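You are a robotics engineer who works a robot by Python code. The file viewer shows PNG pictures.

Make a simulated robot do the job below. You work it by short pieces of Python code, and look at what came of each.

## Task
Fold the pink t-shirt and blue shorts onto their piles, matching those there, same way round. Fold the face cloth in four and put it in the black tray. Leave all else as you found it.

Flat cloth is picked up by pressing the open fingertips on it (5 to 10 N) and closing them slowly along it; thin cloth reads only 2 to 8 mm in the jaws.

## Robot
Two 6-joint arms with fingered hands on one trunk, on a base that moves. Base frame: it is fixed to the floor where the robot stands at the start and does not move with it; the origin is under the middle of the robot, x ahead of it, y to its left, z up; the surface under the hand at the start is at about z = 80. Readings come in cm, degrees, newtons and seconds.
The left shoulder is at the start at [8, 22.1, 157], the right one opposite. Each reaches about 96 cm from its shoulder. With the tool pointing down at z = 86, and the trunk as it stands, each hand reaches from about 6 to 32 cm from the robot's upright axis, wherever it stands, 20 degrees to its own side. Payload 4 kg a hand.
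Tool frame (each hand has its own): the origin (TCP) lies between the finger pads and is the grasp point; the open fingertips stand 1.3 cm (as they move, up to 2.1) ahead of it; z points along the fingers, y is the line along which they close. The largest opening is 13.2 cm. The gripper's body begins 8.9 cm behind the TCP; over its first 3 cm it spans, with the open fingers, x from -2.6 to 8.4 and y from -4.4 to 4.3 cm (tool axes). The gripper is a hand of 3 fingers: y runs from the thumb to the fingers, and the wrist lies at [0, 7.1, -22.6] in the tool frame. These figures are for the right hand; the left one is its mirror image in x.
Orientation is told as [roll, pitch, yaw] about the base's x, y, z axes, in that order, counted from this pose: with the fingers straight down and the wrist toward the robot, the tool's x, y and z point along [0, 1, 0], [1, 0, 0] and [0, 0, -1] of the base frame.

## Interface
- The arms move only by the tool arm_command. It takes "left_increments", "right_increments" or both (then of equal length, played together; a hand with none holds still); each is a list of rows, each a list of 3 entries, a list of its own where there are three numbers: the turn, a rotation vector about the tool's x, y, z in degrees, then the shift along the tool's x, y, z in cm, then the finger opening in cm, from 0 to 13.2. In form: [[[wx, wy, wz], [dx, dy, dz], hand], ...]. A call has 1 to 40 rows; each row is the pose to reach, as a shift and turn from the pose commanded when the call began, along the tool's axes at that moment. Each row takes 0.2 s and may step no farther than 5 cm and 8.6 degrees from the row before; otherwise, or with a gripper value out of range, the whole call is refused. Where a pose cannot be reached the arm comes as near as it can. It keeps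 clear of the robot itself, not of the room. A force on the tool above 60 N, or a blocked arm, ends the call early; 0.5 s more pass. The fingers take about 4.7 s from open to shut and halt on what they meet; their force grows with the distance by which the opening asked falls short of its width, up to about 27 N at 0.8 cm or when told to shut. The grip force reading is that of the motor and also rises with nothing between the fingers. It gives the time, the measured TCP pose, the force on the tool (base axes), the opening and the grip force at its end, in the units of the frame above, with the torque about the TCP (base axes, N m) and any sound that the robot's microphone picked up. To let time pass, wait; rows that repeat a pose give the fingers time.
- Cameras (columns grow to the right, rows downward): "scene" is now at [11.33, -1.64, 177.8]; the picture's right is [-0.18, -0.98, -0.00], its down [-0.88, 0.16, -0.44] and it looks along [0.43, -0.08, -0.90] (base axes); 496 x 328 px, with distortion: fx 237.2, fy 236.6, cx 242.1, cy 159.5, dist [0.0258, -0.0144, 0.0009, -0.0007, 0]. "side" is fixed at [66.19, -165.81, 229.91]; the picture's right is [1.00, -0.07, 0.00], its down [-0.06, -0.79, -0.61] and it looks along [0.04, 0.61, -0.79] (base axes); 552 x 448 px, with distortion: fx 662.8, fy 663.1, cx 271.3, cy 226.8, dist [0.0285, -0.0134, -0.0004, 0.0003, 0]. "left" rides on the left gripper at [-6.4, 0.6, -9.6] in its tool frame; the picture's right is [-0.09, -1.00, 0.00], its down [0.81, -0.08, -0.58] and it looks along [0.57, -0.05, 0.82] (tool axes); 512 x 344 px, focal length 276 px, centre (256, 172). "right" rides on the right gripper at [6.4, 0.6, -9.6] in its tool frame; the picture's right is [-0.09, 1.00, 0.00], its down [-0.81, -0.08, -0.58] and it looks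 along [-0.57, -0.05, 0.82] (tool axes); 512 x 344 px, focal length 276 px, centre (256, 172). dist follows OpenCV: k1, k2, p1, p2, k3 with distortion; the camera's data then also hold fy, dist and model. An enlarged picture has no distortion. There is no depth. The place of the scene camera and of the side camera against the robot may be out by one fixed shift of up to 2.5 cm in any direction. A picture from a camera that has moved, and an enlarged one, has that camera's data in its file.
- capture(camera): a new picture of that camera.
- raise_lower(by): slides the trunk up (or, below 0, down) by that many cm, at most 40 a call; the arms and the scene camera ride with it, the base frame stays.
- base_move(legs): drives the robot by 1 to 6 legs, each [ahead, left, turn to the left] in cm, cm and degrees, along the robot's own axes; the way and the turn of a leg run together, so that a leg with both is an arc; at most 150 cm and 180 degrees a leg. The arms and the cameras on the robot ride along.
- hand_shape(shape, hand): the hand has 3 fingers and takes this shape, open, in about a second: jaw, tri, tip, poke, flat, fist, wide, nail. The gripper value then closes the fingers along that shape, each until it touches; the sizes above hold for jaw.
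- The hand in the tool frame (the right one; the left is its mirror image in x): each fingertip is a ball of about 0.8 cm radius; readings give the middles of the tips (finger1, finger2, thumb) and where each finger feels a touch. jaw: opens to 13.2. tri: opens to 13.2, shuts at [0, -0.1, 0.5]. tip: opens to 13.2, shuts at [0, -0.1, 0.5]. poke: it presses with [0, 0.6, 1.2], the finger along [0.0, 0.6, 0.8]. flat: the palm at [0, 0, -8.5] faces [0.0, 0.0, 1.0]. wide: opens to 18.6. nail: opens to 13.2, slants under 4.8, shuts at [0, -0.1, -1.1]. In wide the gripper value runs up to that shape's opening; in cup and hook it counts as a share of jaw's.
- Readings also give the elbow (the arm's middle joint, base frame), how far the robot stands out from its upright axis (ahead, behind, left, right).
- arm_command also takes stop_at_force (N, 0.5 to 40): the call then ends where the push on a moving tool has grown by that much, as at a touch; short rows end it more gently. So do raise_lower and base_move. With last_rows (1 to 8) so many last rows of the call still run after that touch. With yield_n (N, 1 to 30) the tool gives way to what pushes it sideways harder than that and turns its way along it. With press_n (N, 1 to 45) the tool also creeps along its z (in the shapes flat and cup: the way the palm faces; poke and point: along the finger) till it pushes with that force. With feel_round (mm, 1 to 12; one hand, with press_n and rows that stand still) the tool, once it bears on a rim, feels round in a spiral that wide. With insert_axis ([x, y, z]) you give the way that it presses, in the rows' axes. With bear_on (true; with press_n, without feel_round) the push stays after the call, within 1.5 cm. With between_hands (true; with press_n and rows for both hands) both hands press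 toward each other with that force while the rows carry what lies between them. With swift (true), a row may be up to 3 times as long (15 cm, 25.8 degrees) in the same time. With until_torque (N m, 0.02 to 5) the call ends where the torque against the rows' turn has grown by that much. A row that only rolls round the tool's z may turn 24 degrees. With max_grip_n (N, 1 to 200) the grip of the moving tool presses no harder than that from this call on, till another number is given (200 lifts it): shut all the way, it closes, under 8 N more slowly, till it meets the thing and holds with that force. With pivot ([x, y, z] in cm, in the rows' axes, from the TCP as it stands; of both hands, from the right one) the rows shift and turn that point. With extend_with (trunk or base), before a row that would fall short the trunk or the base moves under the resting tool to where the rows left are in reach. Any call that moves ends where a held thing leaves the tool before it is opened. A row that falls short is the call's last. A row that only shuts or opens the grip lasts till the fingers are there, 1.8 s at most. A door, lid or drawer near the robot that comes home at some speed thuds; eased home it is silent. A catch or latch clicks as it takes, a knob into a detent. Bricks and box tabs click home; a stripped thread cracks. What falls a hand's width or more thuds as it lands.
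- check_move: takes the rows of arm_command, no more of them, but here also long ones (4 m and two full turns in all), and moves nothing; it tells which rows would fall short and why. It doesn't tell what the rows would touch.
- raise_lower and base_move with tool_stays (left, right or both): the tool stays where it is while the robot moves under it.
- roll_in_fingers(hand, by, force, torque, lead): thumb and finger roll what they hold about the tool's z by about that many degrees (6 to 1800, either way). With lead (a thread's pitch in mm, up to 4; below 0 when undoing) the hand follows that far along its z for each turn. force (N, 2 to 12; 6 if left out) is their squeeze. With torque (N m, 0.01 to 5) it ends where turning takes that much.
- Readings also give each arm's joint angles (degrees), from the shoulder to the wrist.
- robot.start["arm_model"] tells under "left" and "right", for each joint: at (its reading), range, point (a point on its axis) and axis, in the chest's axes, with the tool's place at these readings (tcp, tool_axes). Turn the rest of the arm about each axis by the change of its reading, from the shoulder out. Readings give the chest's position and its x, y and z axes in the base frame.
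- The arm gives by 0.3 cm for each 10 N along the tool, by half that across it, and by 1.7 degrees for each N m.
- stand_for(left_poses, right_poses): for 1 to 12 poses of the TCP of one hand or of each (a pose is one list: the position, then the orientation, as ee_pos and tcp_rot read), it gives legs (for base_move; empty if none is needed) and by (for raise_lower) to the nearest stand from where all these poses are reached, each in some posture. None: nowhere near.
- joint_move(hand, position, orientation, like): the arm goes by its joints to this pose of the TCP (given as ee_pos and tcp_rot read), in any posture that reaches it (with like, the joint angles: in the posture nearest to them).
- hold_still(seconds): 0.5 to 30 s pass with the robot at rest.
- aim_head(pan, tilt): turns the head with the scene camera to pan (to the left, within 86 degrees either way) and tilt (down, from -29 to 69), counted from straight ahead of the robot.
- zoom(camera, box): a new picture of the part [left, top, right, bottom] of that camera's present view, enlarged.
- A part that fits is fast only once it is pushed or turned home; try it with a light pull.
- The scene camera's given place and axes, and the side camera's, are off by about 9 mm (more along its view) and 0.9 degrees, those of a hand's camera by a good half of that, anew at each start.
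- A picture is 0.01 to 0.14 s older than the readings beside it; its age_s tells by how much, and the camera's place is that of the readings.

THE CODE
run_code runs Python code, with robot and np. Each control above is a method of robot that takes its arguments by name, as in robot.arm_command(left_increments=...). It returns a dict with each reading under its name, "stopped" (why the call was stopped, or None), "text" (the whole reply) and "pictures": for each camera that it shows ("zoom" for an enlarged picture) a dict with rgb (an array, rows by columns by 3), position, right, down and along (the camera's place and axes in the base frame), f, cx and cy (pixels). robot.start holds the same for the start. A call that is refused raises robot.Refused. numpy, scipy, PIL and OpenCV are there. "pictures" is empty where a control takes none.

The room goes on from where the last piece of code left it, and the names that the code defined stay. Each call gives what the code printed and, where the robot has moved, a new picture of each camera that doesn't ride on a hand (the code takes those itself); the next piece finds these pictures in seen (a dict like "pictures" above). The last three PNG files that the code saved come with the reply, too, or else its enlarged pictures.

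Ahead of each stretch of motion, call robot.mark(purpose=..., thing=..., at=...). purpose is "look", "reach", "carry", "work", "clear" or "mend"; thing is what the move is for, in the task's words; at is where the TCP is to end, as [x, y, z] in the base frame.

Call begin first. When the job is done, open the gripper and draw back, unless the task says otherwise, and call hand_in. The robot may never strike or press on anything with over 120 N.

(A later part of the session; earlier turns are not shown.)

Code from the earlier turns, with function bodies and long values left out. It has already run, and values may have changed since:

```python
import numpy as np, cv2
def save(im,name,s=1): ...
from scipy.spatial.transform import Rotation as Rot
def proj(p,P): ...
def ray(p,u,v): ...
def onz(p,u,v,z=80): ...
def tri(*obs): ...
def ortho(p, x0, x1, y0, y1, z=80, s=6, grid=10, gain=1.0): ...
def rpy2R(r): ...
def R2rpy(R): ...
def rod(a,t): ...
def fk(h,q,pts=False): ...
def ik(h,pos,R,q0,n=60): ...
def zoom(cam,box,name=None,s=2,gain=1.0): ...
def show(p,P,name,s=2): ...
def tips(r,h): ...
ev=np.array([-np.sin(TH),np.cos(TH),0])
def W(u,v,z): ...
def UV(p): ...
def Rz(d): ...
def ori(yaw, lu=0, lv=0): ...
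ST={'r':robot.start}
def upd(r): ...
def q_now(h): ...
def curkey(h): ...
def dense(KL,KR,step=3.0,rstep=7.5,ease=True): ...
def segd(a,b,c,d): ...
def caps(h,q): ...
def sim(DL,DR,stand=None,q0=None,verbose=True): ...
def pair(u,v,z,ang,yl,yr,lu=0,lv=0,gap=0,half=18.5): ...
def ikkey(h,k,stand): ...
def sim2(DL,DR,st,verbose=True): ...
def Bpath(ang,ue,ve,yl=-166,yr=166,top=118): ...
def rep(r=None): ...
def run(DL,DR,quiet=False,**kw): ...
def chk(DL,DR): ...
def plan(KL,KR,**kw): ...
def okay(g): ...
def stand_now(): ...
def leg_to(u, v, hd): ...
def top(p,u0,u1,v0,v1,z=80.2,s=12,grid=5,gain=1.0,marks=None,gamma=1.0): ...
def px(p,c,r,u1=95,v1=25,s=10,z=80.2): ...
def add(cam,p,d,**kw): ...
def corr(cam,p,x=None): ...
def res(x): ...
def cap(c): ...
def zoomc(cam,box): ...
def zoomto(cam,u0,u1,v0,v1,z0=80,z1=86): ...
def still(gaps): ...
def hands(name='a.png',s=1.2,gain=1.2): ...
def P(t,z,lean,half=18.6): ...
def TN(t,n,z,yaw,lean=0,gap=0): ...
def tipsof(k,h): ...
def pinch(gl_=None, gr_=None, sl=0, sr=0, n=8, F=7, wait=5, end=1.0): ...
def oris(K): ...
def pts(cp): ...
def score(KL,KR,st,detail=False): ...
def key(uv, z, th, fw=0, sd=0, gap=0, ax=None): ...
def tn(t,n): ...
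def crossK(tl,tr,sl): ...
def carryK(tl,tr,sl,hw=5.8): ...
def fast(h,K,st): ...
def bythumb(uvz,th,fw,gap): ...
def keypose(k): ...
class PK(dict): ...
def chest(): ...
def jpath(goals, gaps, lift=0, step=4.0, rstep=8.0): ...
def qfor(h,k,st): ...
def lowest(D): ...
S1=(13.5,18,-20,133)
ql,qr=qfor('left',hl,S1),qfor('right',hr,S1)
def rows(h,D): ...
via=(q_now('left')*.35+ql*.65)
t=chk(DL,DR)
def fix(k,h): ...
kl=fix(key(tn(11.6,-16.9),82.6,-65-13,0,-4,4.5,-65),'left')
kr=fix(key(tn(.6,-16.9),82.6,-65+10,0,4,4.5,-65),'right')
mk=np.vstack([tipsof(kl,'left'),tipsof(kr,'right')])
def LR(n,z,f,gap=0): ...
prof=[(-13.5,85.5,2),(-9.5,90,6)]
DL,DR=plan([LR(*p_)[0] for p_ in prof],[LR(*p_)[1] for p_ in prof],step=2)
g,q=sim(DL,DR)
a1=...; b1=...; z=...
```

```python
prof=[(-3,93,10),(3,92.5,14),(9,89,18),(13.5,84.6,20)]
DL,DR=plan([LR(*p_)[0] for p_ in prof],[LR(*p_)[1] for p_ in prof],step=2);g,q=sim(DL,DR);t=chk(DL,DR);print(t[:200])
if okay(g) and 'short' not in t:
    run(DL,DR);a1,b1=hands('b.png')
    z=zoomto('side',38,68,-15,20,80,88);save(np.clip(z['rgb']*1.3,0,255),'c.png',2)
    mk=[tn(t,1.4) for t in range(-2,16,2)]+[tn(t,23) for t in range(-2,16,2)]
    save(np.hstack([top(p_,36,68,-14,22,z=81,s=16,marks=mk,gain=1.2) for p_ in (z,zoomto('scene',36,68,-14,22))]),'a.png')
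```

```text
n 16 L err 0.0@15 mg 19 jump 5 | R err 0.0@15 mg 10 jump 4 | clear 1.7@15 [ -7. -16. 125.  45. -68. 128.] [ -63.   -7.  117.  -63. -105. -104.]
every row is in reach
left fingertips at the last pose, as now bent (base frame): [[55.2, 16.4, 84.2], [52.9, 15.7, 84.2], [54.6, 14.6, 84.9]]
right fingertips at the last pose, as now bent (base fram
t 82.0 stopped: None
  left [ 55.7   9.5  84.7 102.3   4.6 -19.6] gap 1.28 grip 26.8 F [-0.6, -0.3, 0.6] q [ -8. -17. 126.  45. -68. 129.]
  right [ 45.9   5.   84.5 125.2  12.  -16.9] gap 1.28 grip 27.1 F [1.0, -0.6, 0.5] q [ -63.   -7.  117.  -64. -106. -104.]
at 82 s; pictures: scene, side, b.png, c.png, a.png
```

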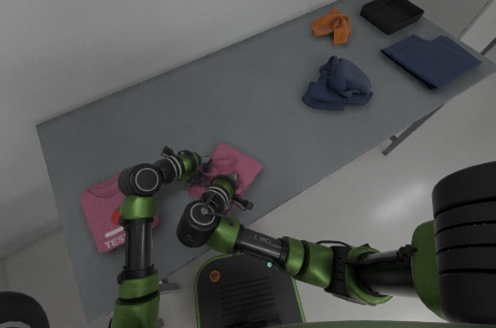

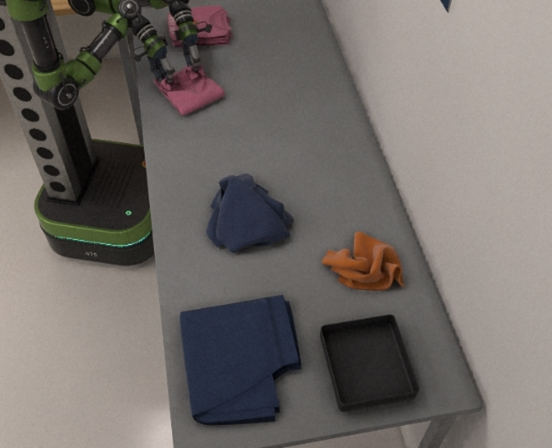

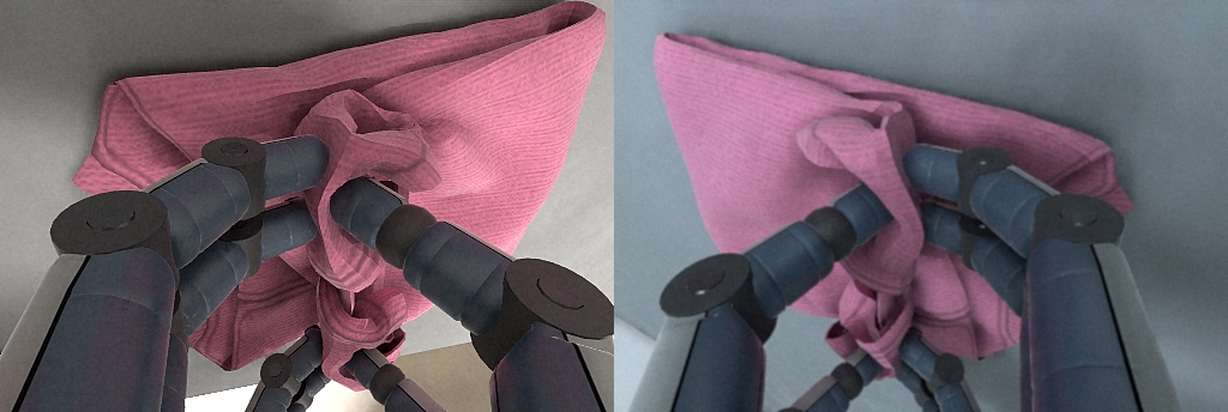

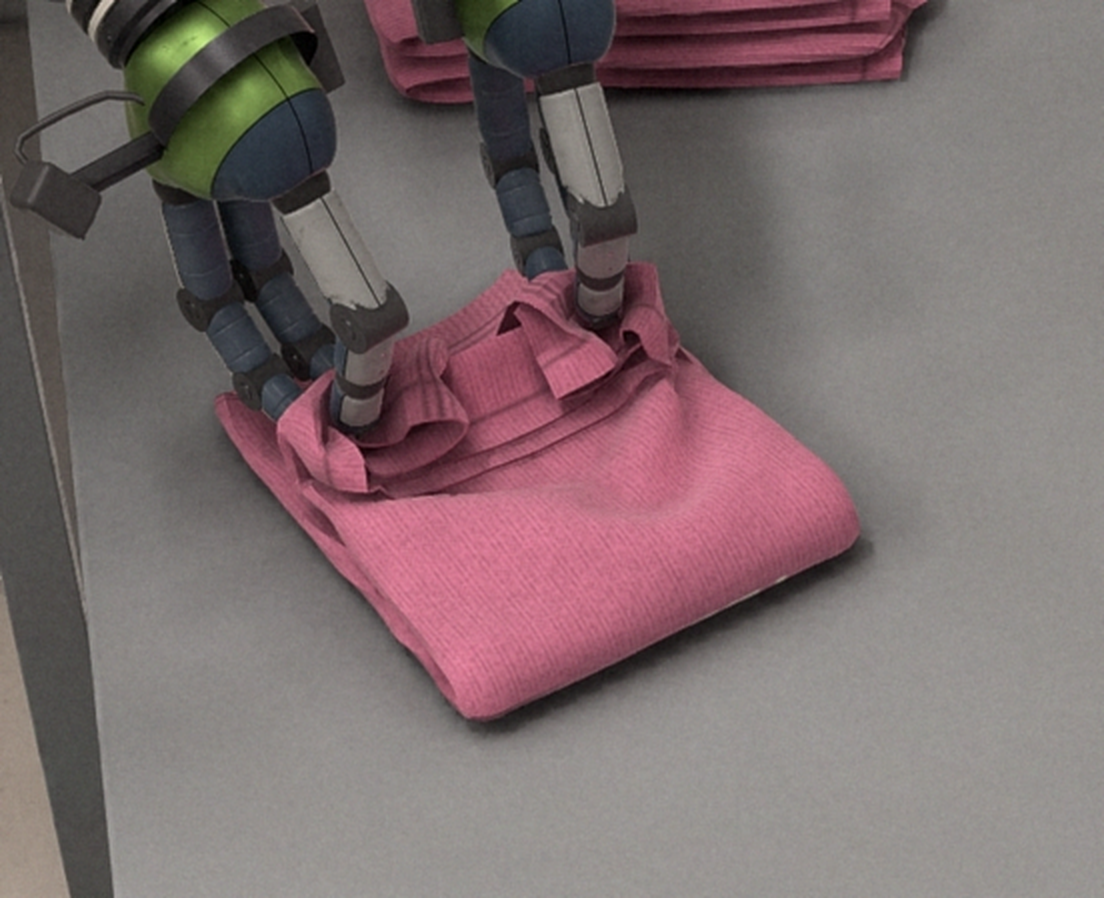

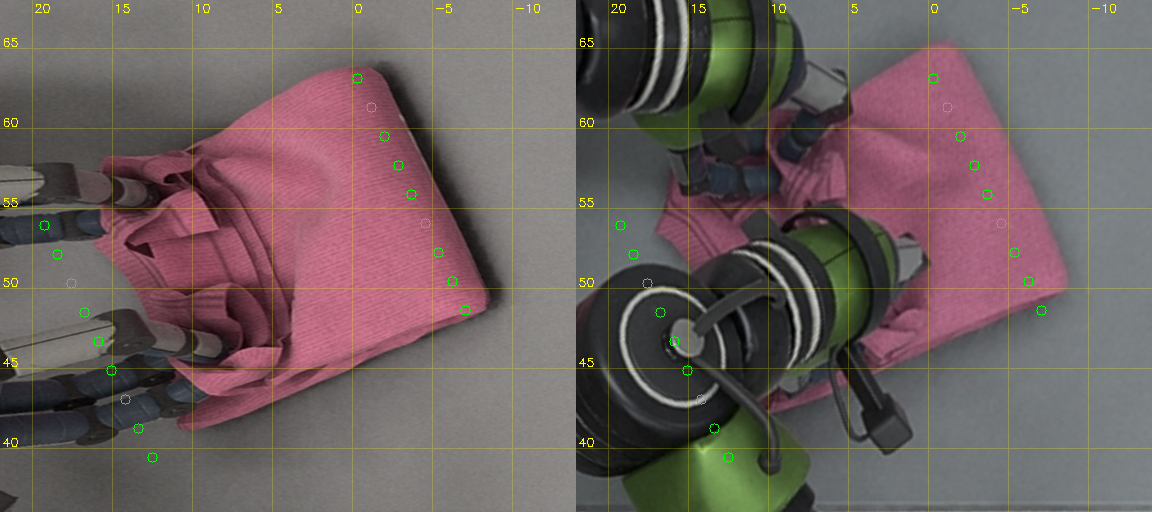

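```python
def LR2(n,z,f,gap=0,tl=12,tr=1.0): return fix(key(tn(tl,n),z,-65-15,f,-4,gap,-65),'left'),fix(key(tn(tr,n),z,-65+10,f,4,gap,-65),'right')
Ks=[LR(15.2,84.7,18,3.5),LR(17.5,86,12,4.2),LR(16.5,90.5,4,4.2),LR2(8,91,-4,3.6),LR2(2.2,87.5,-11,3.3)]
DL,DR=plan([k[0] for k in Ks],[k[1] for k in Ks],step=2.5);g,q=sim(DL,DR);t=chk(DL,DR);print(t[:200])
if okay(g) and 'short' not in t:
    robot.mark(purpose='reach',thing='folded pink t-shirt',at=W(*tn(12,1.5),82).tolist())
    run(DL,DR);a1,b1=hands('b.png')
    z=zoomto('side',38,68,-15,20,80,88);save(np.clip(z['rgb']*1.3,0,255),'c.png',2)
    kl,kr=LR2(1.5,82.5,-11,3.3);mk=np.vstack([tipsof(kl,'left'),tipsof(kr,'right')]);print(mk)
    save(np.hstack([top(p_,42,68,-12,10,z=81.3,s=18,marks=mk,gain=1.2) for p_ in (a1,b1,z)]),'a.png')
```

```text
n 17 L err 0.0@5 mg 14 jump 8 | R err 0.0@5 mg 1 jump 6 | clear 1.3@6 [-23.  18.  98.  22. -94. 153.] [ -22.   -1.  123.  -22. -100. -130.]
every row is in reach
left fingertips at the last pose, as now bent (base frame): [[61.5, 7.2, 87.3], [59.2, 6.6, 87.6], [60.8, 5.3, 87.3]]
right fingertips at the last pose, as now bent (base frame):
t 86.0 stopped: None
  left [ 60.9  -0.4  87.5 100.2  -8.2   8. ] gap 3.36 grip 0.0 F [0.1, -0.1, 0.2] q [-24.  18. 100.  22. -94. 153.]
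  right [ 50.9  -5.1  87.4 124.8  -0.8  11.7] gap 3.26 grip 0.1 F [-0.2, 1.1, 0.7] q [ -23.   -2.  125.  -22. -100. -129.]
[[59.6  1.2 82.6]
 [61.9  1.7 82.3]
 [61.6 -3.5 81.6]
 [48.8 -4.3 82.3]
 [50.8 -2.9 82.6]
 [52.7 -7.6 81.6]]
at 86 s; pictures: scene, side, b.png, c.png, a.png
```

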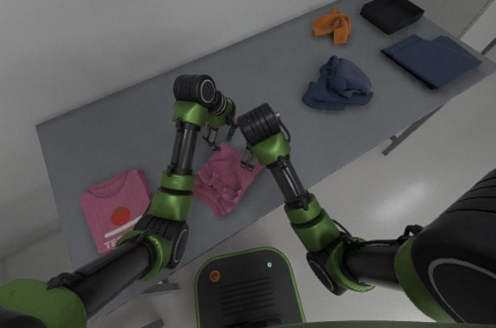

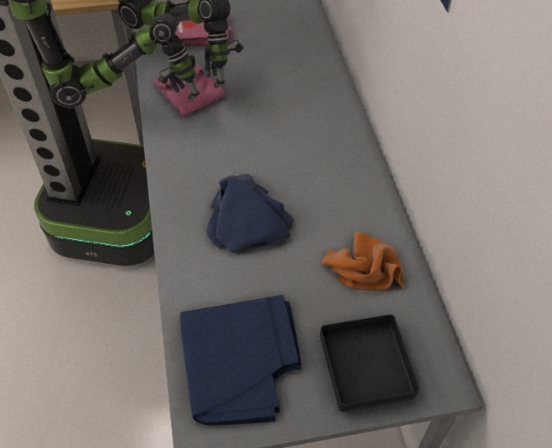

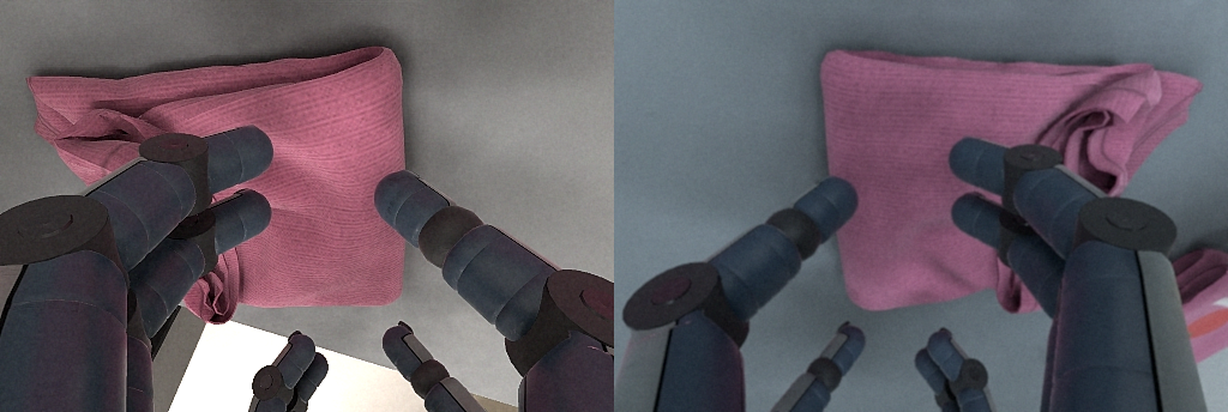

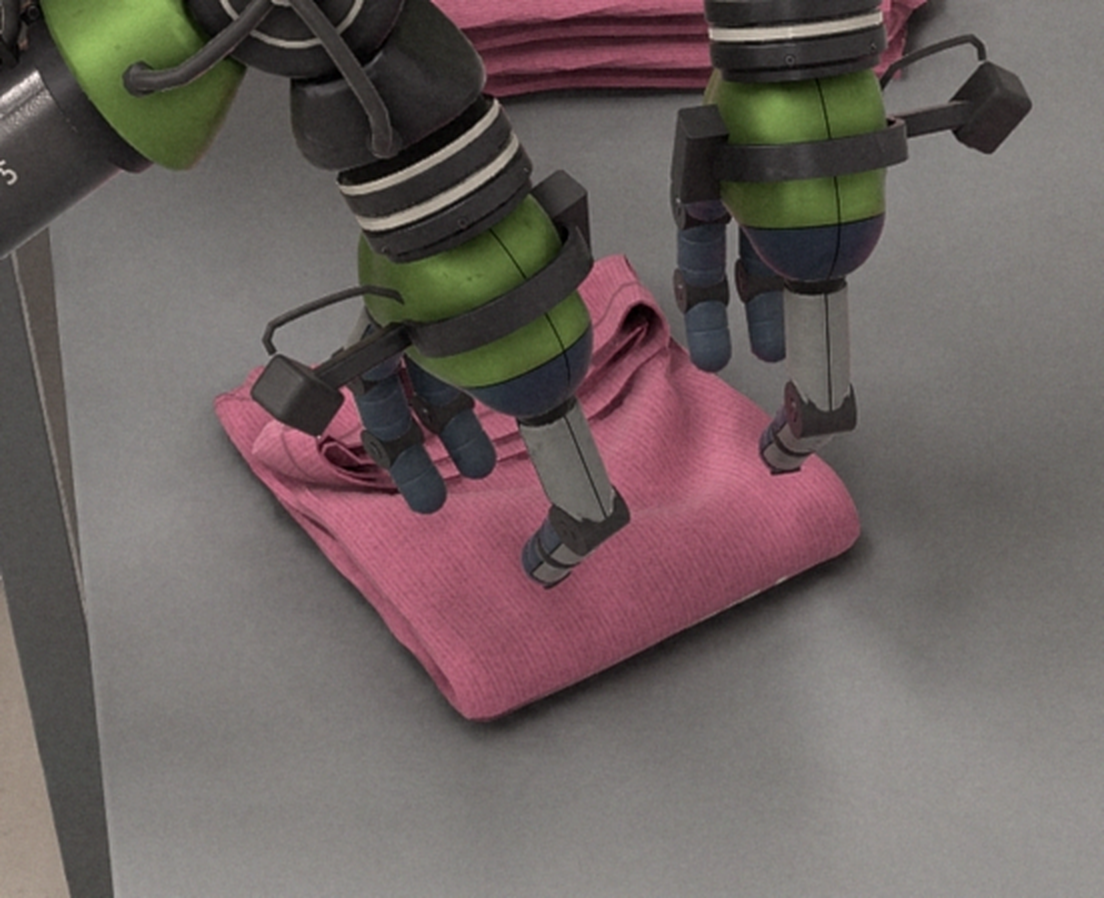

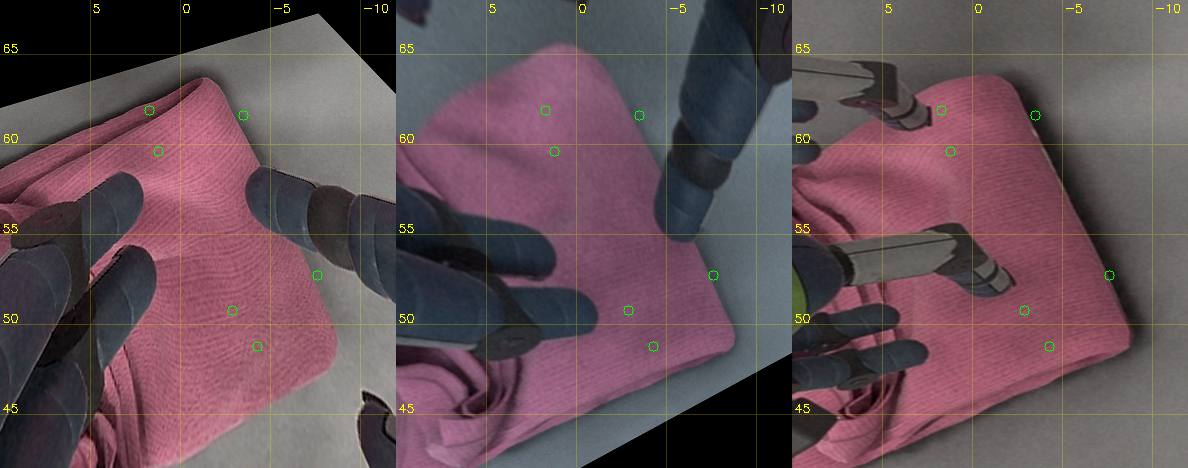

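```python
kl=LR2(1.4,82.6,-11,3.3,12.1,.6)[0];kr=LR2(1.2,82.6,-11,3.3,12.1,.6)[1]
DL,DR=plan([kl],[kr],step=2);g,q=sim(DL,DR)
if okay(g):
    run(DL,DR,quiet=True);pinch(3.3,3.3,1,1,n=8,F=7,wait=7,end=0.6)
    hands('a.png')
    Ks=[LR2(3.2,85,-8,0,12.1,.6),LR2(4.5,89,0,0,12.1,.6)]
    DL,DR=plan([k[0] for k in Ks],[k[1] for k in Ks],step=2);g,q=sim(DL,DR)
    if okay(g):
        robot.mark(purpose='carry',thing='folded pink t-shirt',at=W(50.5,41,87.5).tolist())
        run(DL,DR);a1,b1=hands('b.png')
        z=zoomto('side',38,68,-15,20,80,92);save(np.clip(z['rgb']*1.3,0,255),'c.png',2)
```

```text
n 5 L err 0.0@0 mg 20 jump 2 | R err 0.0@0 mg 16 jump 2 | clear 3.1@0 [-24.  17.  92.  22. -87. 150.] [ -21.   -4.  118.  -21.  -92. -128.]
t 91.0 stopped: None
  left [61.   0.2 81.7 99.8 -8.2  8. ] gap 1.79 grip 26.9 F [-0.7, -3.3, 5.1] q [-23.  14.  94.  23. -87. 149.]
  right [ 50.4  -4.9  81.9 125.2  -0.9  11.7] gap 1.34 grip 27.6 F [2.9, 0.6, 6.1] q [ -23.   -5.  119.  -22.  -92. -125.]
n 6 L err 0.0@5 mg 22 jump 4 | R err 0.0@0 mg 15 jump 4 | clear 3.5@3 [-20.  10. 111.  27. -89. 150.] [ -33.   -4.  128.  -36. -100. -125.]
t 93.8 stopped: None
  left [60.1  1.8 88.8 99.9 -3.4 -1.5] gap 1.66 grip 26.6 F [-1.7, -0.5, 0.3] q [-20.   9. 112.  27. -90. 150.]
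  right [ 49.5  -3.1  88.8 125.    3.4   1.8] gap 1.34 grip 27.0 F [1.2, 1.7, -0.2] q [ -34.   -4.  128.  -37. -101. -125.]
at 94 s; pictures: scene, side, a.png, b.png, c.png
```

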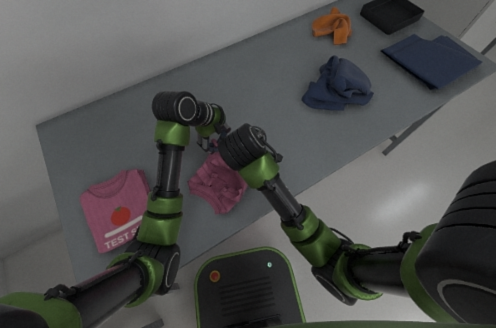

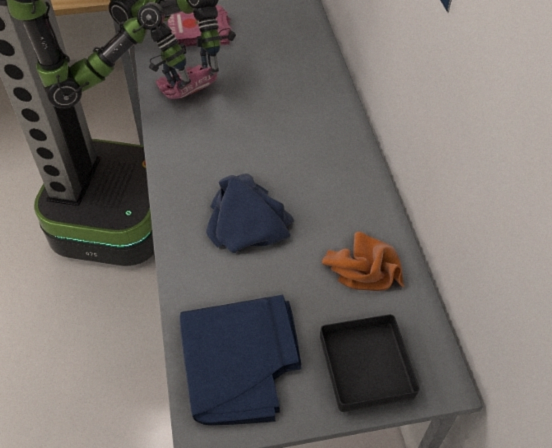

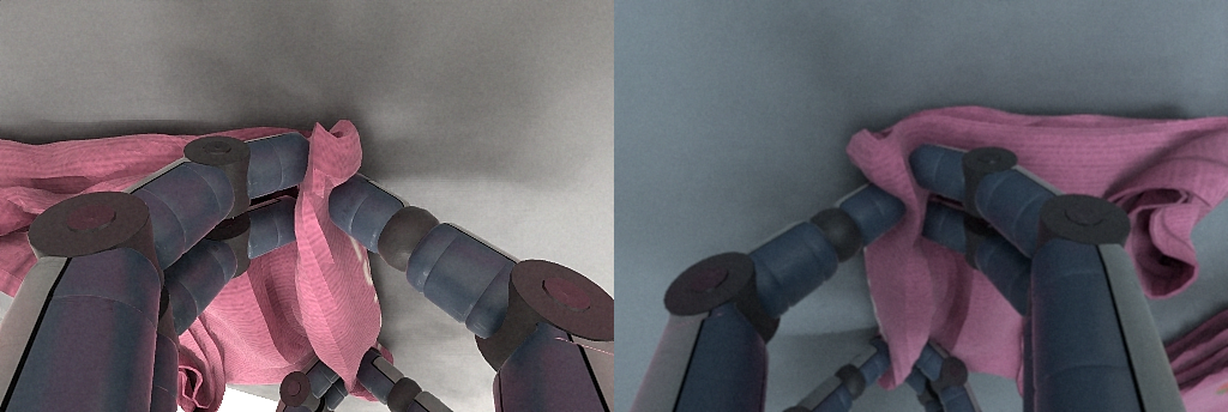

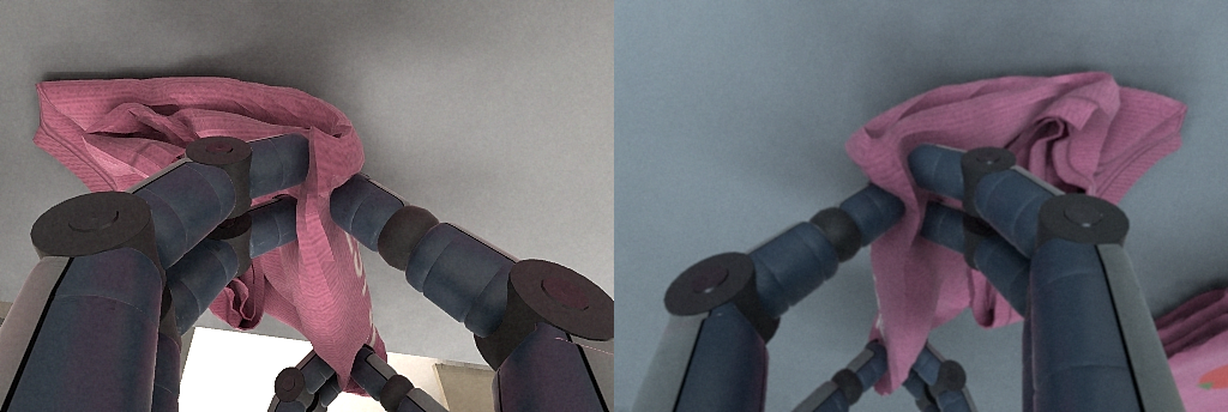

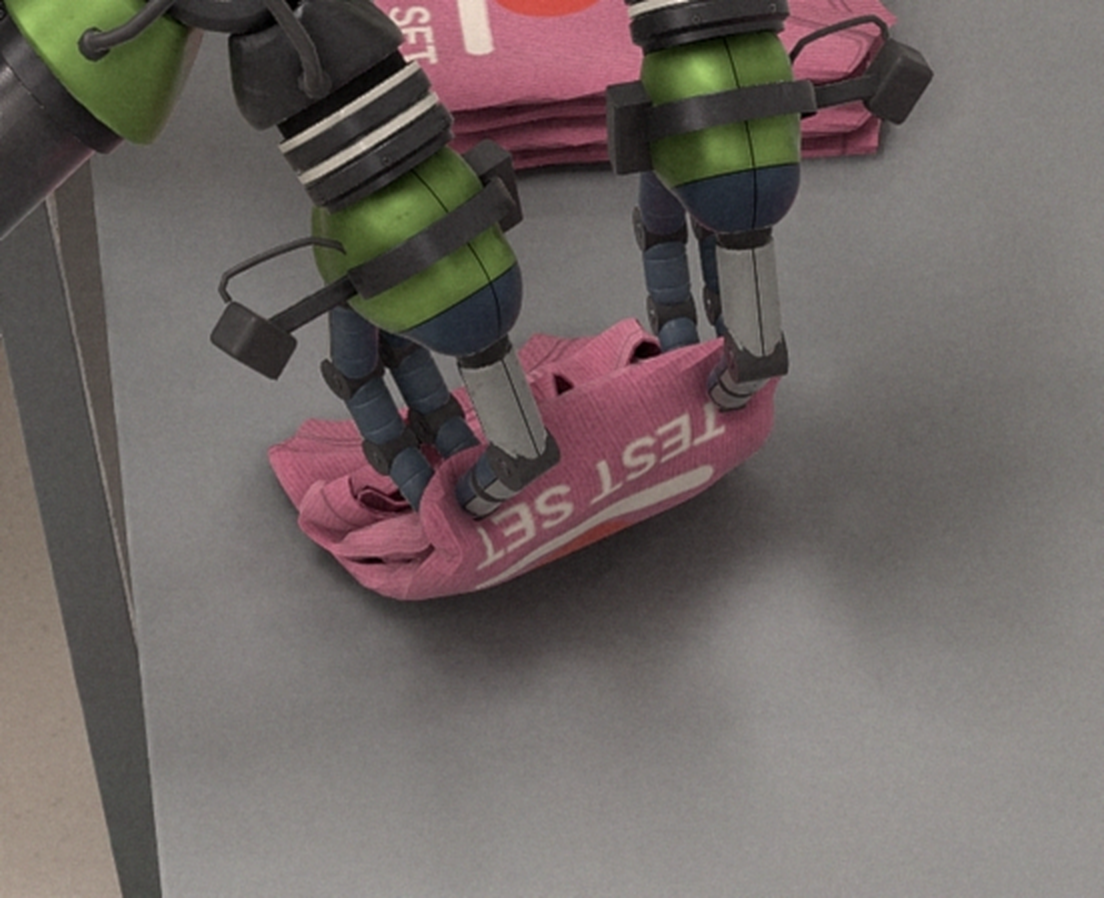

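```python
r=upd(robot.raise_lower(by=18));rep()
def CK(c_,z,a,f,hw=5.85,gap=0,tl=-15,tr=10,sl=4):
    o=hw*np.array([-np.sin(np.radians(a)),np.cos(np.radians(a))])
    return fix(key(np.array(c_)+o,z,a+tl,f,-sl,gap,a),'left'),fix(key(np.array(c_)-o,z,a+tr,f,sl,gap,a),'right')
K1=[CK((60,9),110,-48,0),CK((69,24),110.5,-18,0),CK((72,35.5),110,0,0)]
K2=[CK((70,35.5),106,0,0),CK((60,35.5),96,0,12),CK((50.5,35.5),87.5,0,24)]
DL,DR=plan([k[0] for k in K1+K2],[k[1] for k in K1+K2],step=2.5);g,q=sim(DL,DR);print(chk(DL,DR)[:300])
DL,DR=plan([k[0] for k in K1],[k[1] for k in K1],step=2.5,rstep=5)
if okay(g):
    run(DL,DR);a1,b1=hands('b.png')
    z=zoomto('scene',45,80,22,50,80,112);save(np.clip(z['rgb']*1.3,0,255),'c.png',2)
```

```text
t 96.4 stopped: None
  left [ 60.1   1.8 106.7  99.9  -3.5  -1.4] gap 1.63 grip 27.0 F [-1.7, -0.6, -0.1] q [-20.   9. 112.  27. -89. 149.]
  right [ 49.5  -3.1 106.7 125.    3.3   1.7] gap 1.34 grip 27.5 F [1.5, 1.5, -0.1] q [ -34.   -4.  128.  -37. -101. -125.]
n 32 L err 0.0@18 mg 11 jump 12 | R err 0.0@18 mg 14 jump 8 | clear 1.5@31 [ 74. -39. 111.  70. -61.  80.] [ -77.    2.   79.  -62.  -47. -104.]
left hand would fall short: row 26, 27, 28, 29, 30, 31, 32 (row 26: the arm would meet the robot's body; short by 1.7 cm and 2.0 degrees; another posture of the arm reaches the last pose; with extend_with the robot looks for a place from which the rows are in reach)
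left fingertips at the last pose,
t 101.6 stopped: None
  left [ 72.   41.5 110.  164.9  -0.1  -4. ] gap 1.47 grip 27.0 F [-0.2, -1.4, 0.5] q [ 34.   6. 123.  21. -92. 161.]
  right [ 72.   29.8 110.  189.6  -0.2   3.8] gap 1.22 grip 27.4 F [-0.3, 1.8, 0.4] q [ -53.   40.   69.  -12.  -71. -156.]
at 103 s; pictures: scene, side, b.png, c.png
```

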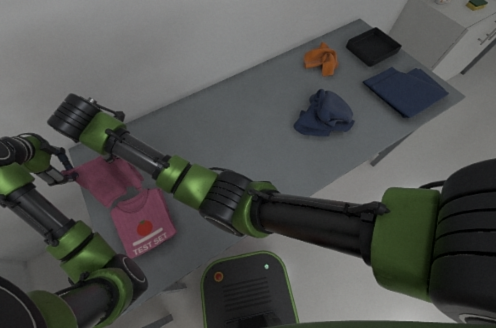

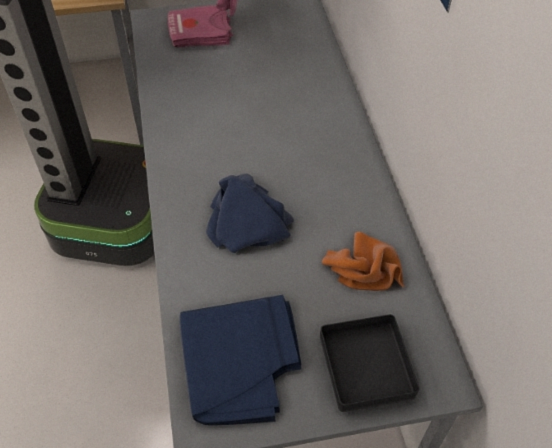

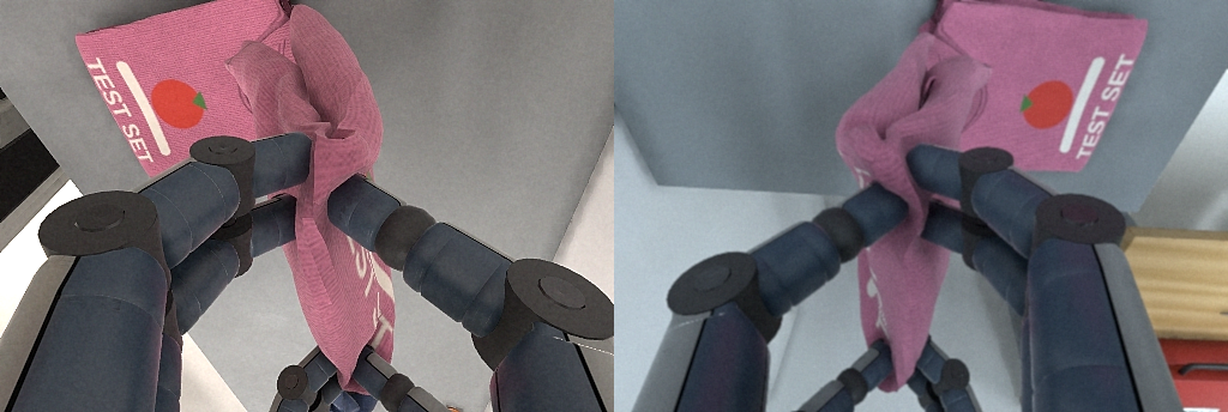

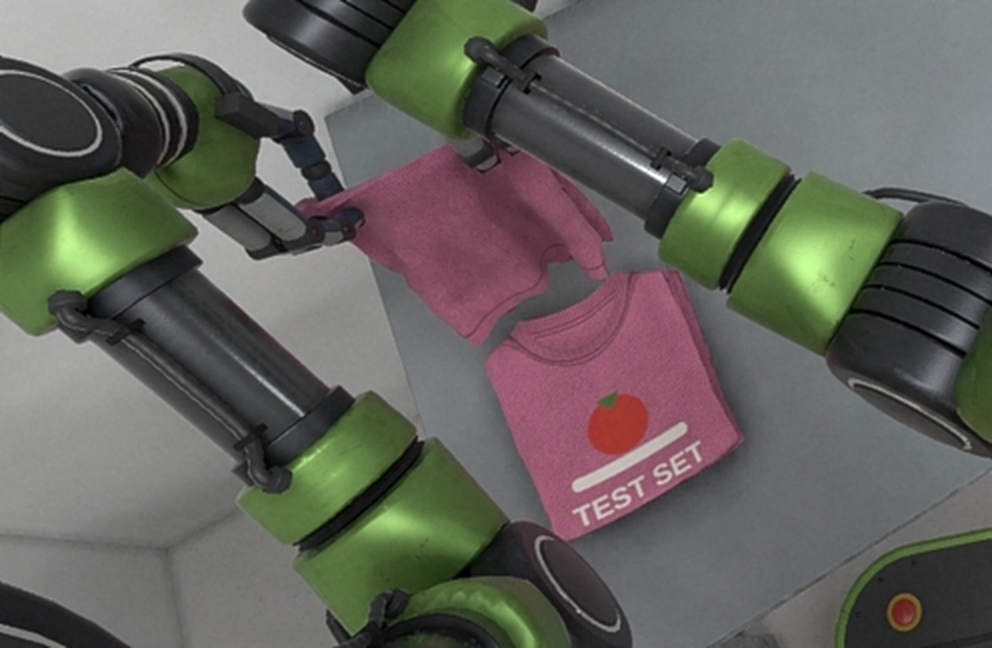

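```python
save(np.hstack([top(p_,44,76,22,50,z=84.2,s=18,gain=1.2) for p_ in (a1,b1)]),'a.png')
z=zoomto('side',60,82,24,46,80,100);save(np.clip(z['rgb']*1.3,0,255),'b.png',2)
def xform(D,st):
    # the poses D as they would lie if the robot now stood at st
    s=stand_now();Rr=Rz(s[2]-st[2]);out=[]
    for k in D:
        p,R=keypose(k);out.append(PK(p=W(s[0],s[1],s[3])+Rr@(p-W(st[0],st[1],st[3])),R=Rr@R,g=k[6]))
    return out
K2=[CK((72,35.5),110,0,0),CK((70,35.5),106,0,0),CK((60,35.5),96,0,12),CK((50.5,35.5),87.5,0,24),CK((47,35.5),88,0,22)]
DL,DR=dense([k[0] for k in K2],[k[1] for k in K2],step=2.5)
for st in ((13.8,18.6,-8,151),(10,18.6,-12,151),(8,18.6,-20,148),(12,17,-5,151)):
    print(st,score(DL,DR,st));print(chk(xform(DL,st),xform(DR,st))[:220])
```

```text
(13.8, 18.6, -8, 151) 4.111376485482202
left hand would fall short: row 9, 10, 11, 12, 13, 14, 15, 16 (row 9: the arm would meet the robot's body; short by 0.3 cm and 0.0 degrees; no clear posture reaches the last pose from here; it does with the base 10.0 cm 
(10, 18.6, -12, 151) 8.623209817486753
left hand would fall short: row 11, 12, 13, 14, 15, 16 (row 11: the arm would meet the robot's body; short by 2.6 cm and 3.0 degrees; no clear posture reaches the last pose from here; it does with the base 10.0 cm ahead 
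(8, 18.6, -20, 148) 9.009987013302561
left hand would fall short: row 11, 12, 13, 14, 15, 16 (row 11: the arm would meet the robot's body; short by 2.7 cm and 3.0 degrees; no clear posture reaches the last pose from here; it does with the base 7.1 cm ahead a
(12, 17, -5, 151) 8.94826817062497
left hand would fall short: row 11, 12, 13, 14, 15, 16 (row 11: the arm would meet the robot's body; short by 2.4 cm and 3.0 degrees; no clear posture reaches the last pose from here; it does with the base 10.0 cm ahead
at 103 s; pictures: scene, side, a.png, b.png
```

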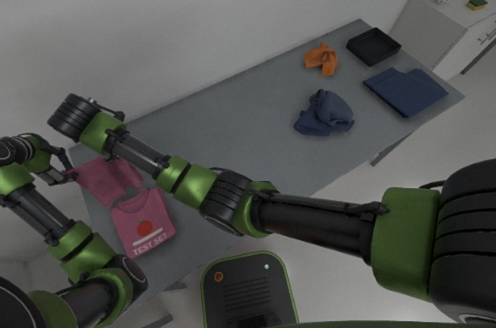

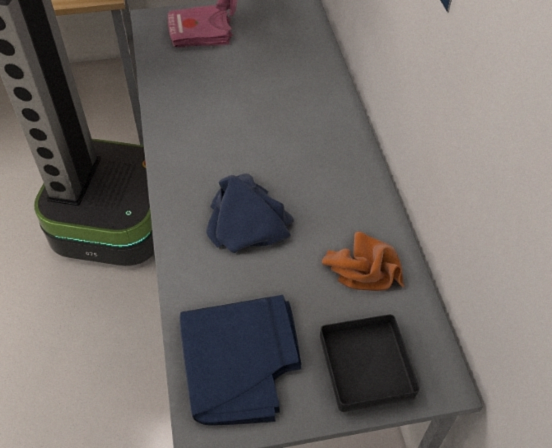

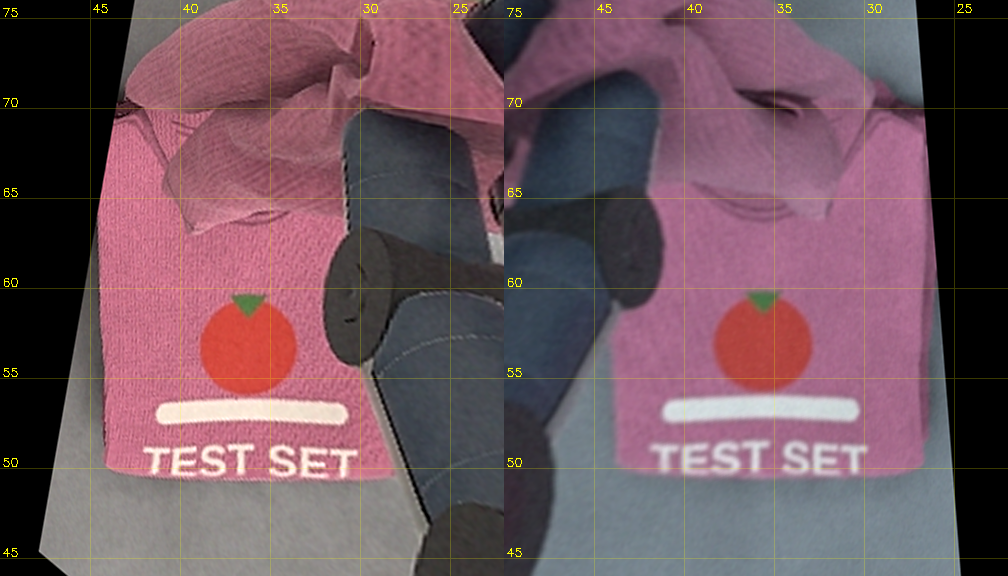

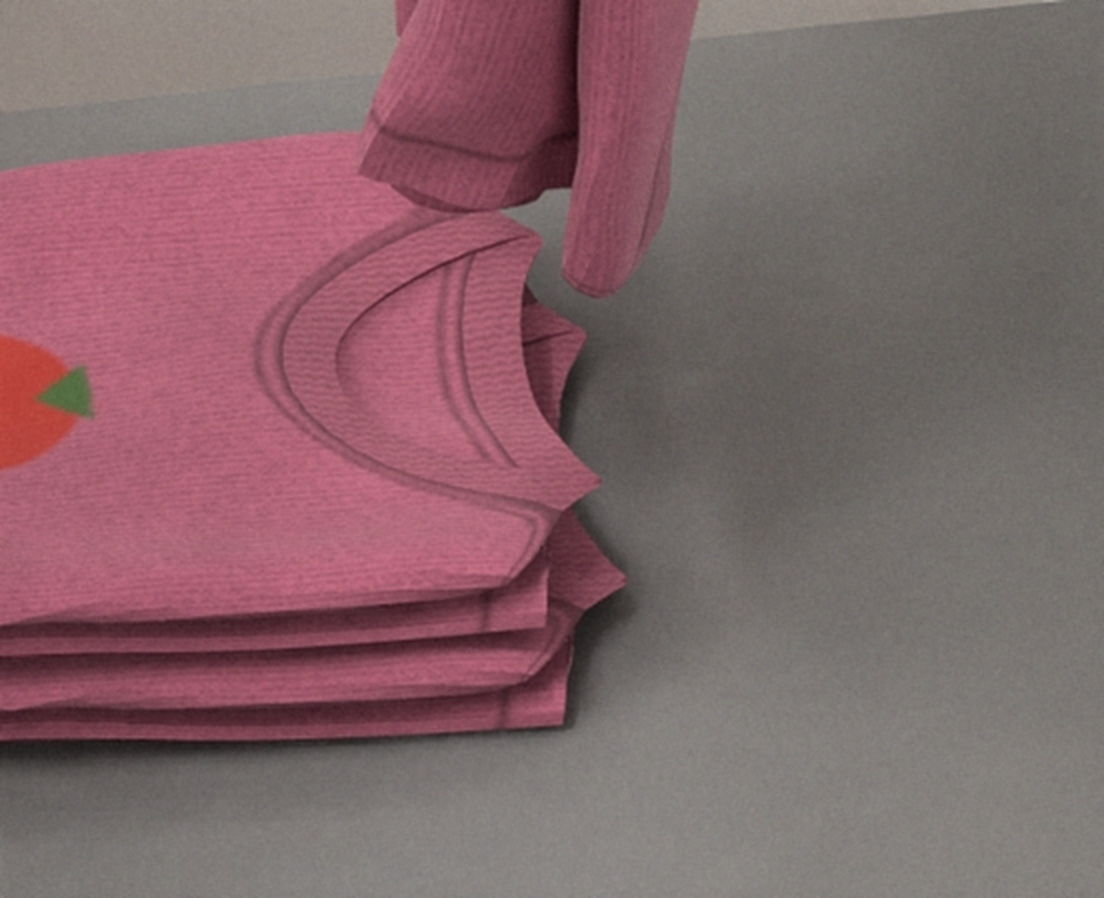

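```python
def onv(p,u,v,vv):
    d_=ray(p,u,v);t_=(vv-p['position']@ev)/(d_@ev);return UV(p['position']+t_*d_)
print(onv(z,180,86,28.5),onv(z,295,148,28.5))
for sl,tl,tr,fe in ((4,-15,10,24),(7,-15,10,24),(9,-15,10,24),(7,-15,15,18)):
    K2=[CK((73,35.5),106,0,0,sl=sl,tl=tl,tr=tr),CK((69.5,35.5),102,0,4,sl=sl,tl=tl,tr=tr),CK((60,35.5),94,0,fe/2,sl=sl,tl=tl,tr=tr),CK((50.5,35.5),87.5,0,fe,sl=sl,tl=tl,tr=tr),CK((47,35.5),88,0,fe,sl=sl,tl=tl,tr=tr)]
    DL,DR=plan([k[0] for k in K2],[k[1] for k in K2],step=2.5);g,q=sim(DL,DR);print(sl,chk(DL,DR).split('left fingertips')[0])
```

```text
[65.6 28.5 94.1] [70.7 28.5 90.1]
n 17 L err 0.0@14 mg 12 jump 14 | R err 0.0@16 mg 16 jump 9 | clear -2.0@16 [ 93. -42. 113.  67. -78.  71.] [ -81.   -1.   84.  -62.  -52. -102.]
4 left hand would fall short: row 10, 11, 12, 13, 14, 15, 16, 17 (row 10: the arm would meet the robot's body; short by 1.9 cm and 1.0 degrees; another posture of the arm reaches the last pose; with extend_with the robot looks for a place from which the rows are in reach)

n 17 L err 0.0@11 mg 11 jump 13 | R err 0.0@16 mg 16 jump 10 | clear -1.5@16 [ 95. -41. 112.  66. -81.  74.] [ -80.   -2.   86.  -63.  -49. -100.]
7 left hand would fall short: row 10, 11, 12, 13, 14, 15, 16, 17 (row 10: the arm would meet the robot's body; short by 1.6 cm and 1.0 degrees; another posture of the arm reaches the last pose; with extend_with the robot looks for a place from which the rows are in reach)

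n 17 L err 0.0@13 mg 11 jump 12 | R err 0.0@16 mg 16 jump 10 | clear -1.0@16 [ 95. -40. 111.  66. -84.  75.] [-80.  -3.  86. -63. -47. -99.]
9 left hand would fall short: row 10, 11, 12, 13, 14, 15, 16, 17 (row 10: the arm would meet the robot's body; short by 1.5 cm and 1.0 degrees; another posture of the arm reaches the last pose; with extend_with the robot looks for a place from which the rows are in reach)

n 17 L err 0.0@12 mg 11 jump 11 | R err 0.0@16 mg 10 jump 8 | clear 0.9@16 [ 84. -41. 115.  62. -74.  83.] [ -77.   -2.   88.  -50.  -46. -115.]
7 left hand would fall short: row 10, 11, 12, 13, 14, 15, 16, 17 (row 10: the arm would meet the robot's body; short by 0.7 cm and 0.0 degrees; another posture of the arm reaches the last pose; with extend_with the robot looks for a place from which the rows are in reach)
at 103 s; pictures: scene, side
```

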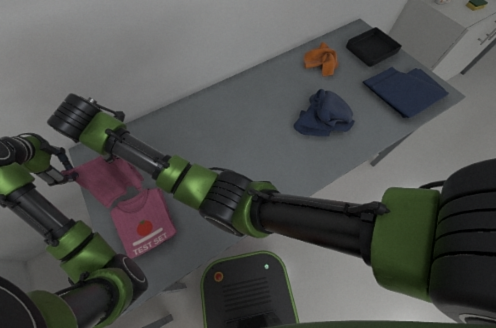

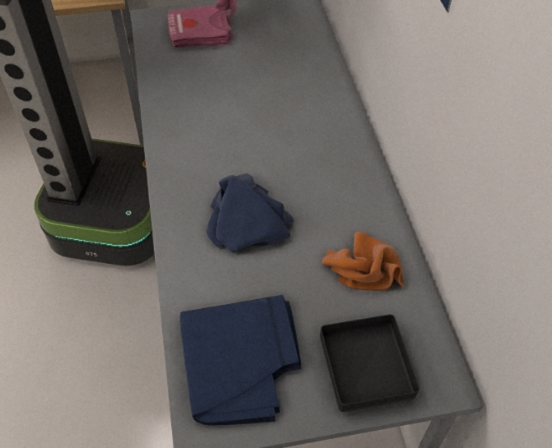

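```python
def closest(kl,kr,st):
    ml,cl,ql=fast('left',[kl],st);mr,cr,qr=fast('right',[kr],st);A,ra=pts(cl);B,rb=pts(cr)
    M=np.linalg.norm(A[0][:,None]-B[0][None],axis=2)-ra[:,None]-rb[None];i,j=np.unravel_index(M.argmin(),M.shape)
    nm=['upper','fore','wrist','hand','cam','fing','thumb'];return round(M.min(),1),nm[i//7],nm[j//7],'elbows',cl[0][1][0].round(),cr[0][1][0].round(),'wrists',cl[1][1][0].round(),cr[1][1][0].round()
for i in (0,8,9,12,16): print(i,closest(DL[i],DR[i],stand_now()))
print('L only',chk(DL,None).split('left fingertips')[0]);print('R only',chk(None,DR).split('right fingertips')[0])
print(ST['r']['left_elbow'],ST['r']['right_elbow'],UV(np.array(ST['r']['left_elbow'])),UV(np.array(ST['r']['right_elbow'])))
```

```text
0 (np.float64(4.2), 'wrist', 'wrist', 'elbows', array([ 37.,  39., 114.]), array([ 37.,   9., 125.]), 'wrists', array([ 66.,  45., 131.]), array([ 66.,  26., 131.]))
8 (np.float64(5.2), 'hand', 'hand', 'elbows', array([ 20.,  34., 115.]), array([ 25.,   4., 116.]), 'wrists', array([ 52.,  46., 116.]), array([ 52.,  25., 116.]))
9 (np.float64(5.2), 'hand', 'hand', 'elbows', array([ 18.,  32., 115.]), array([ 23.,   3., 115.]), 'wrists', array([ 50.,  46., 115.]), array([ 50.,  25., 115.]))
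12 (np.float64(5.2), 'hand', 'hand', 'elbows', array([ 14.,  27., 118.]), array([ 18.,   1., 114.]), 'wrists', array([ 41.,  46., 108.]), array([ 41.,  25., 108.]))
16 (np.float64(1.6), 'fore', 'wrist', 'elbows', array([ 18.,  18., 120.]), array([ 14.,  -3., 113.]), 'wrists', array([ 34.,  46., 107.]), array([ 34.,  25., 107.]))
L only left hand would fall short: row 10, 11, 12, 13, 14, 15, 16, 17 (row 10: the arm would meet the robot's body; short by 0.7 cm and 0.0 degrees; another posture of the arm reaches the last pose; with extend_with the robot looks for a place from which the rows are in reach)

R only every row is in reach

[32.3, 41.7, 114.1] [35.2, 13.0, 124.8] [ 36.6  38.  114.1] [ 36.4   9.1 124.8]
at 103 s; pictures: scene, side
```

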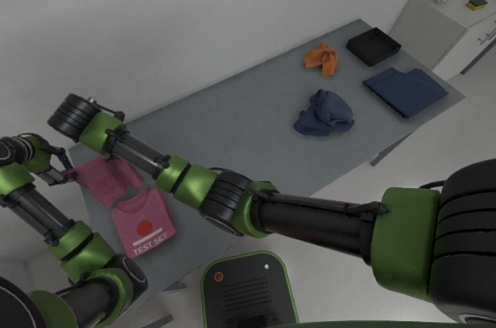

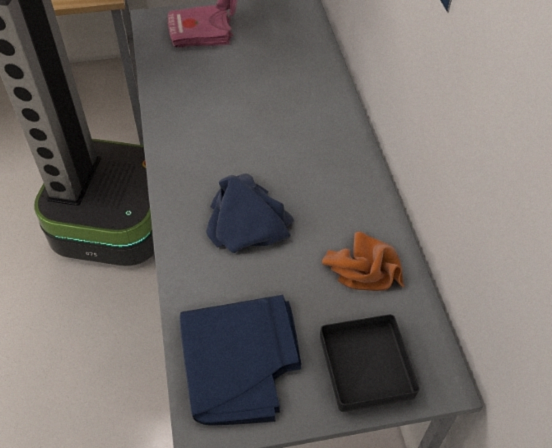

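```python
def colclear(h,K,st):
    m,cp,q=fast(h,K,st);E=(cp[0][1]-np.array([st[0],st[1],0]))@Rz(st[2])
    return np.hypot(np.maximum(0,np.maximum(E[:,0]+8,-23-E[:,0])),np.maximum(0,abs(E[:,1])-7)).min()
vc=35.6
K2=[CK((74,vc),104,0,0,sl=5),CK((71,vc),100.5,0,3,sl=5),CK((61,vc),94.5,0,12,sl=5),CK((50.8,vc),87.6,0,22,sl=5)]
K3=K2+[CK((47.5,vc),88.5,0,20,sl=5)]
DL,DR=plan([k[0] for k in K3],[k[1] for k in K3],step=2.5)
for st in ((3,20,-3,151),(4,21,-3,151),(5,21,0,151)):
    print(st,score(DL,DR,st),colclear('left',DL,st),colclear('right',DR,st))
    print(chk(xform(DL,st)[5:],None).split('left fingertips')[0][:150])
```

```text
(3, 20, -3, 151) 7.1647349192533625 13.648700516900066 21.357046781224643
left hand would fall short: row 1, 2, 3, 4, 5, 6, 7, 8, 9, 10, 11, 12, 13 (row 1: the arm would meet the other arm; short by 16.9 cm and 11.0 degrees;
(4, 21, -3, 151) 5.988896172895863 13.627642216248889 21.32789968399183
left hand would fall short: row 1, 2, 3, 4, 5, 6, 7, 8, 9, 10, 11, 12, 13 (row 1: the arm would meet the other arm; short by 17.4 cm and 11.0 degrees;
(5, 21, 0, 151) 5.613577607676547 14.52085427568959 21.413178896964205
left hand would fall short: row 1, 2, 3, 4, 5, 6, 7, 8, 9, 10, 11, 12, 13 (row 1: the arm would meet the other arm; short by 20.4 cm and 14.0 degrees;
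at 103 s; pictures: scene, side
```

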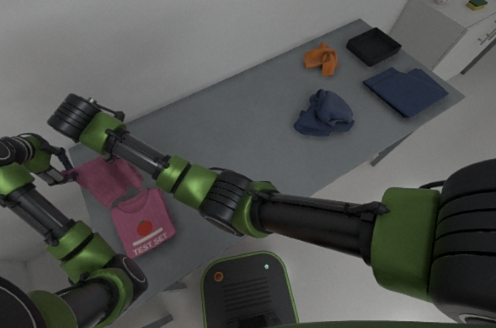

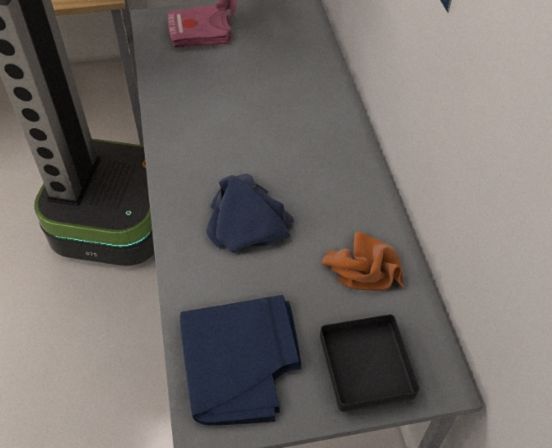

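```python
for st in ((3,20,-3,151),(5,21,0,151),(1,22,0,151)):
    print(st,score(DL,DR,st),colclear('left',DL,st),fast('left',DL,st)[2][[8,11,14,-1]])
    print(chk(xform(DL,st),xform(DR,st)).split('left fingertips')[0][:250])
```

```text
(3, 20, -3, 151) 7.1647349192533625 13.648700516900066 [[   7.54    6.06   95.26  -20.43   54.81 -156.71]
 [   8.55   -6.56  100.36  -26.45   42.49 -148.66]
 [  10.09  -17.07  100.03  -42.01   29.03 -130.49]
 [  11.51  -23.74  106.63  -41.69   31.15 -130.39]]
every row is in reach

(5, 21, 0, 151) 5.613577607676547 14.52085427568959 [[   2.66    4.64   96.98  -18.76   54.48 -158.97]
 [   3.24   -8.01  101.77  -23.99   41.47 -151.76]
 [   4.12  -18.52  101.15  -38.56   26.87 -134.82]
 [   5.    -25.24  107.59  -38.08   28.51 -135.07]]
every row is in reach

(1, 22, 0, 151) 5.657240492101607 16.433989371548343 [[   1.16   10.73   89.31  -17.81   52.51 -160.09]
 [   1.34   -1.98   95.63  -21.92   40.63 -154.35]
 [   1.6   -12.67   96.39  -33.53   26.29 -140.79]
 [   1.91  -19.4   103.59  -31.83   28.26 -142.59]]
every row is in reach
at 103 s; pictures: scene, side
```

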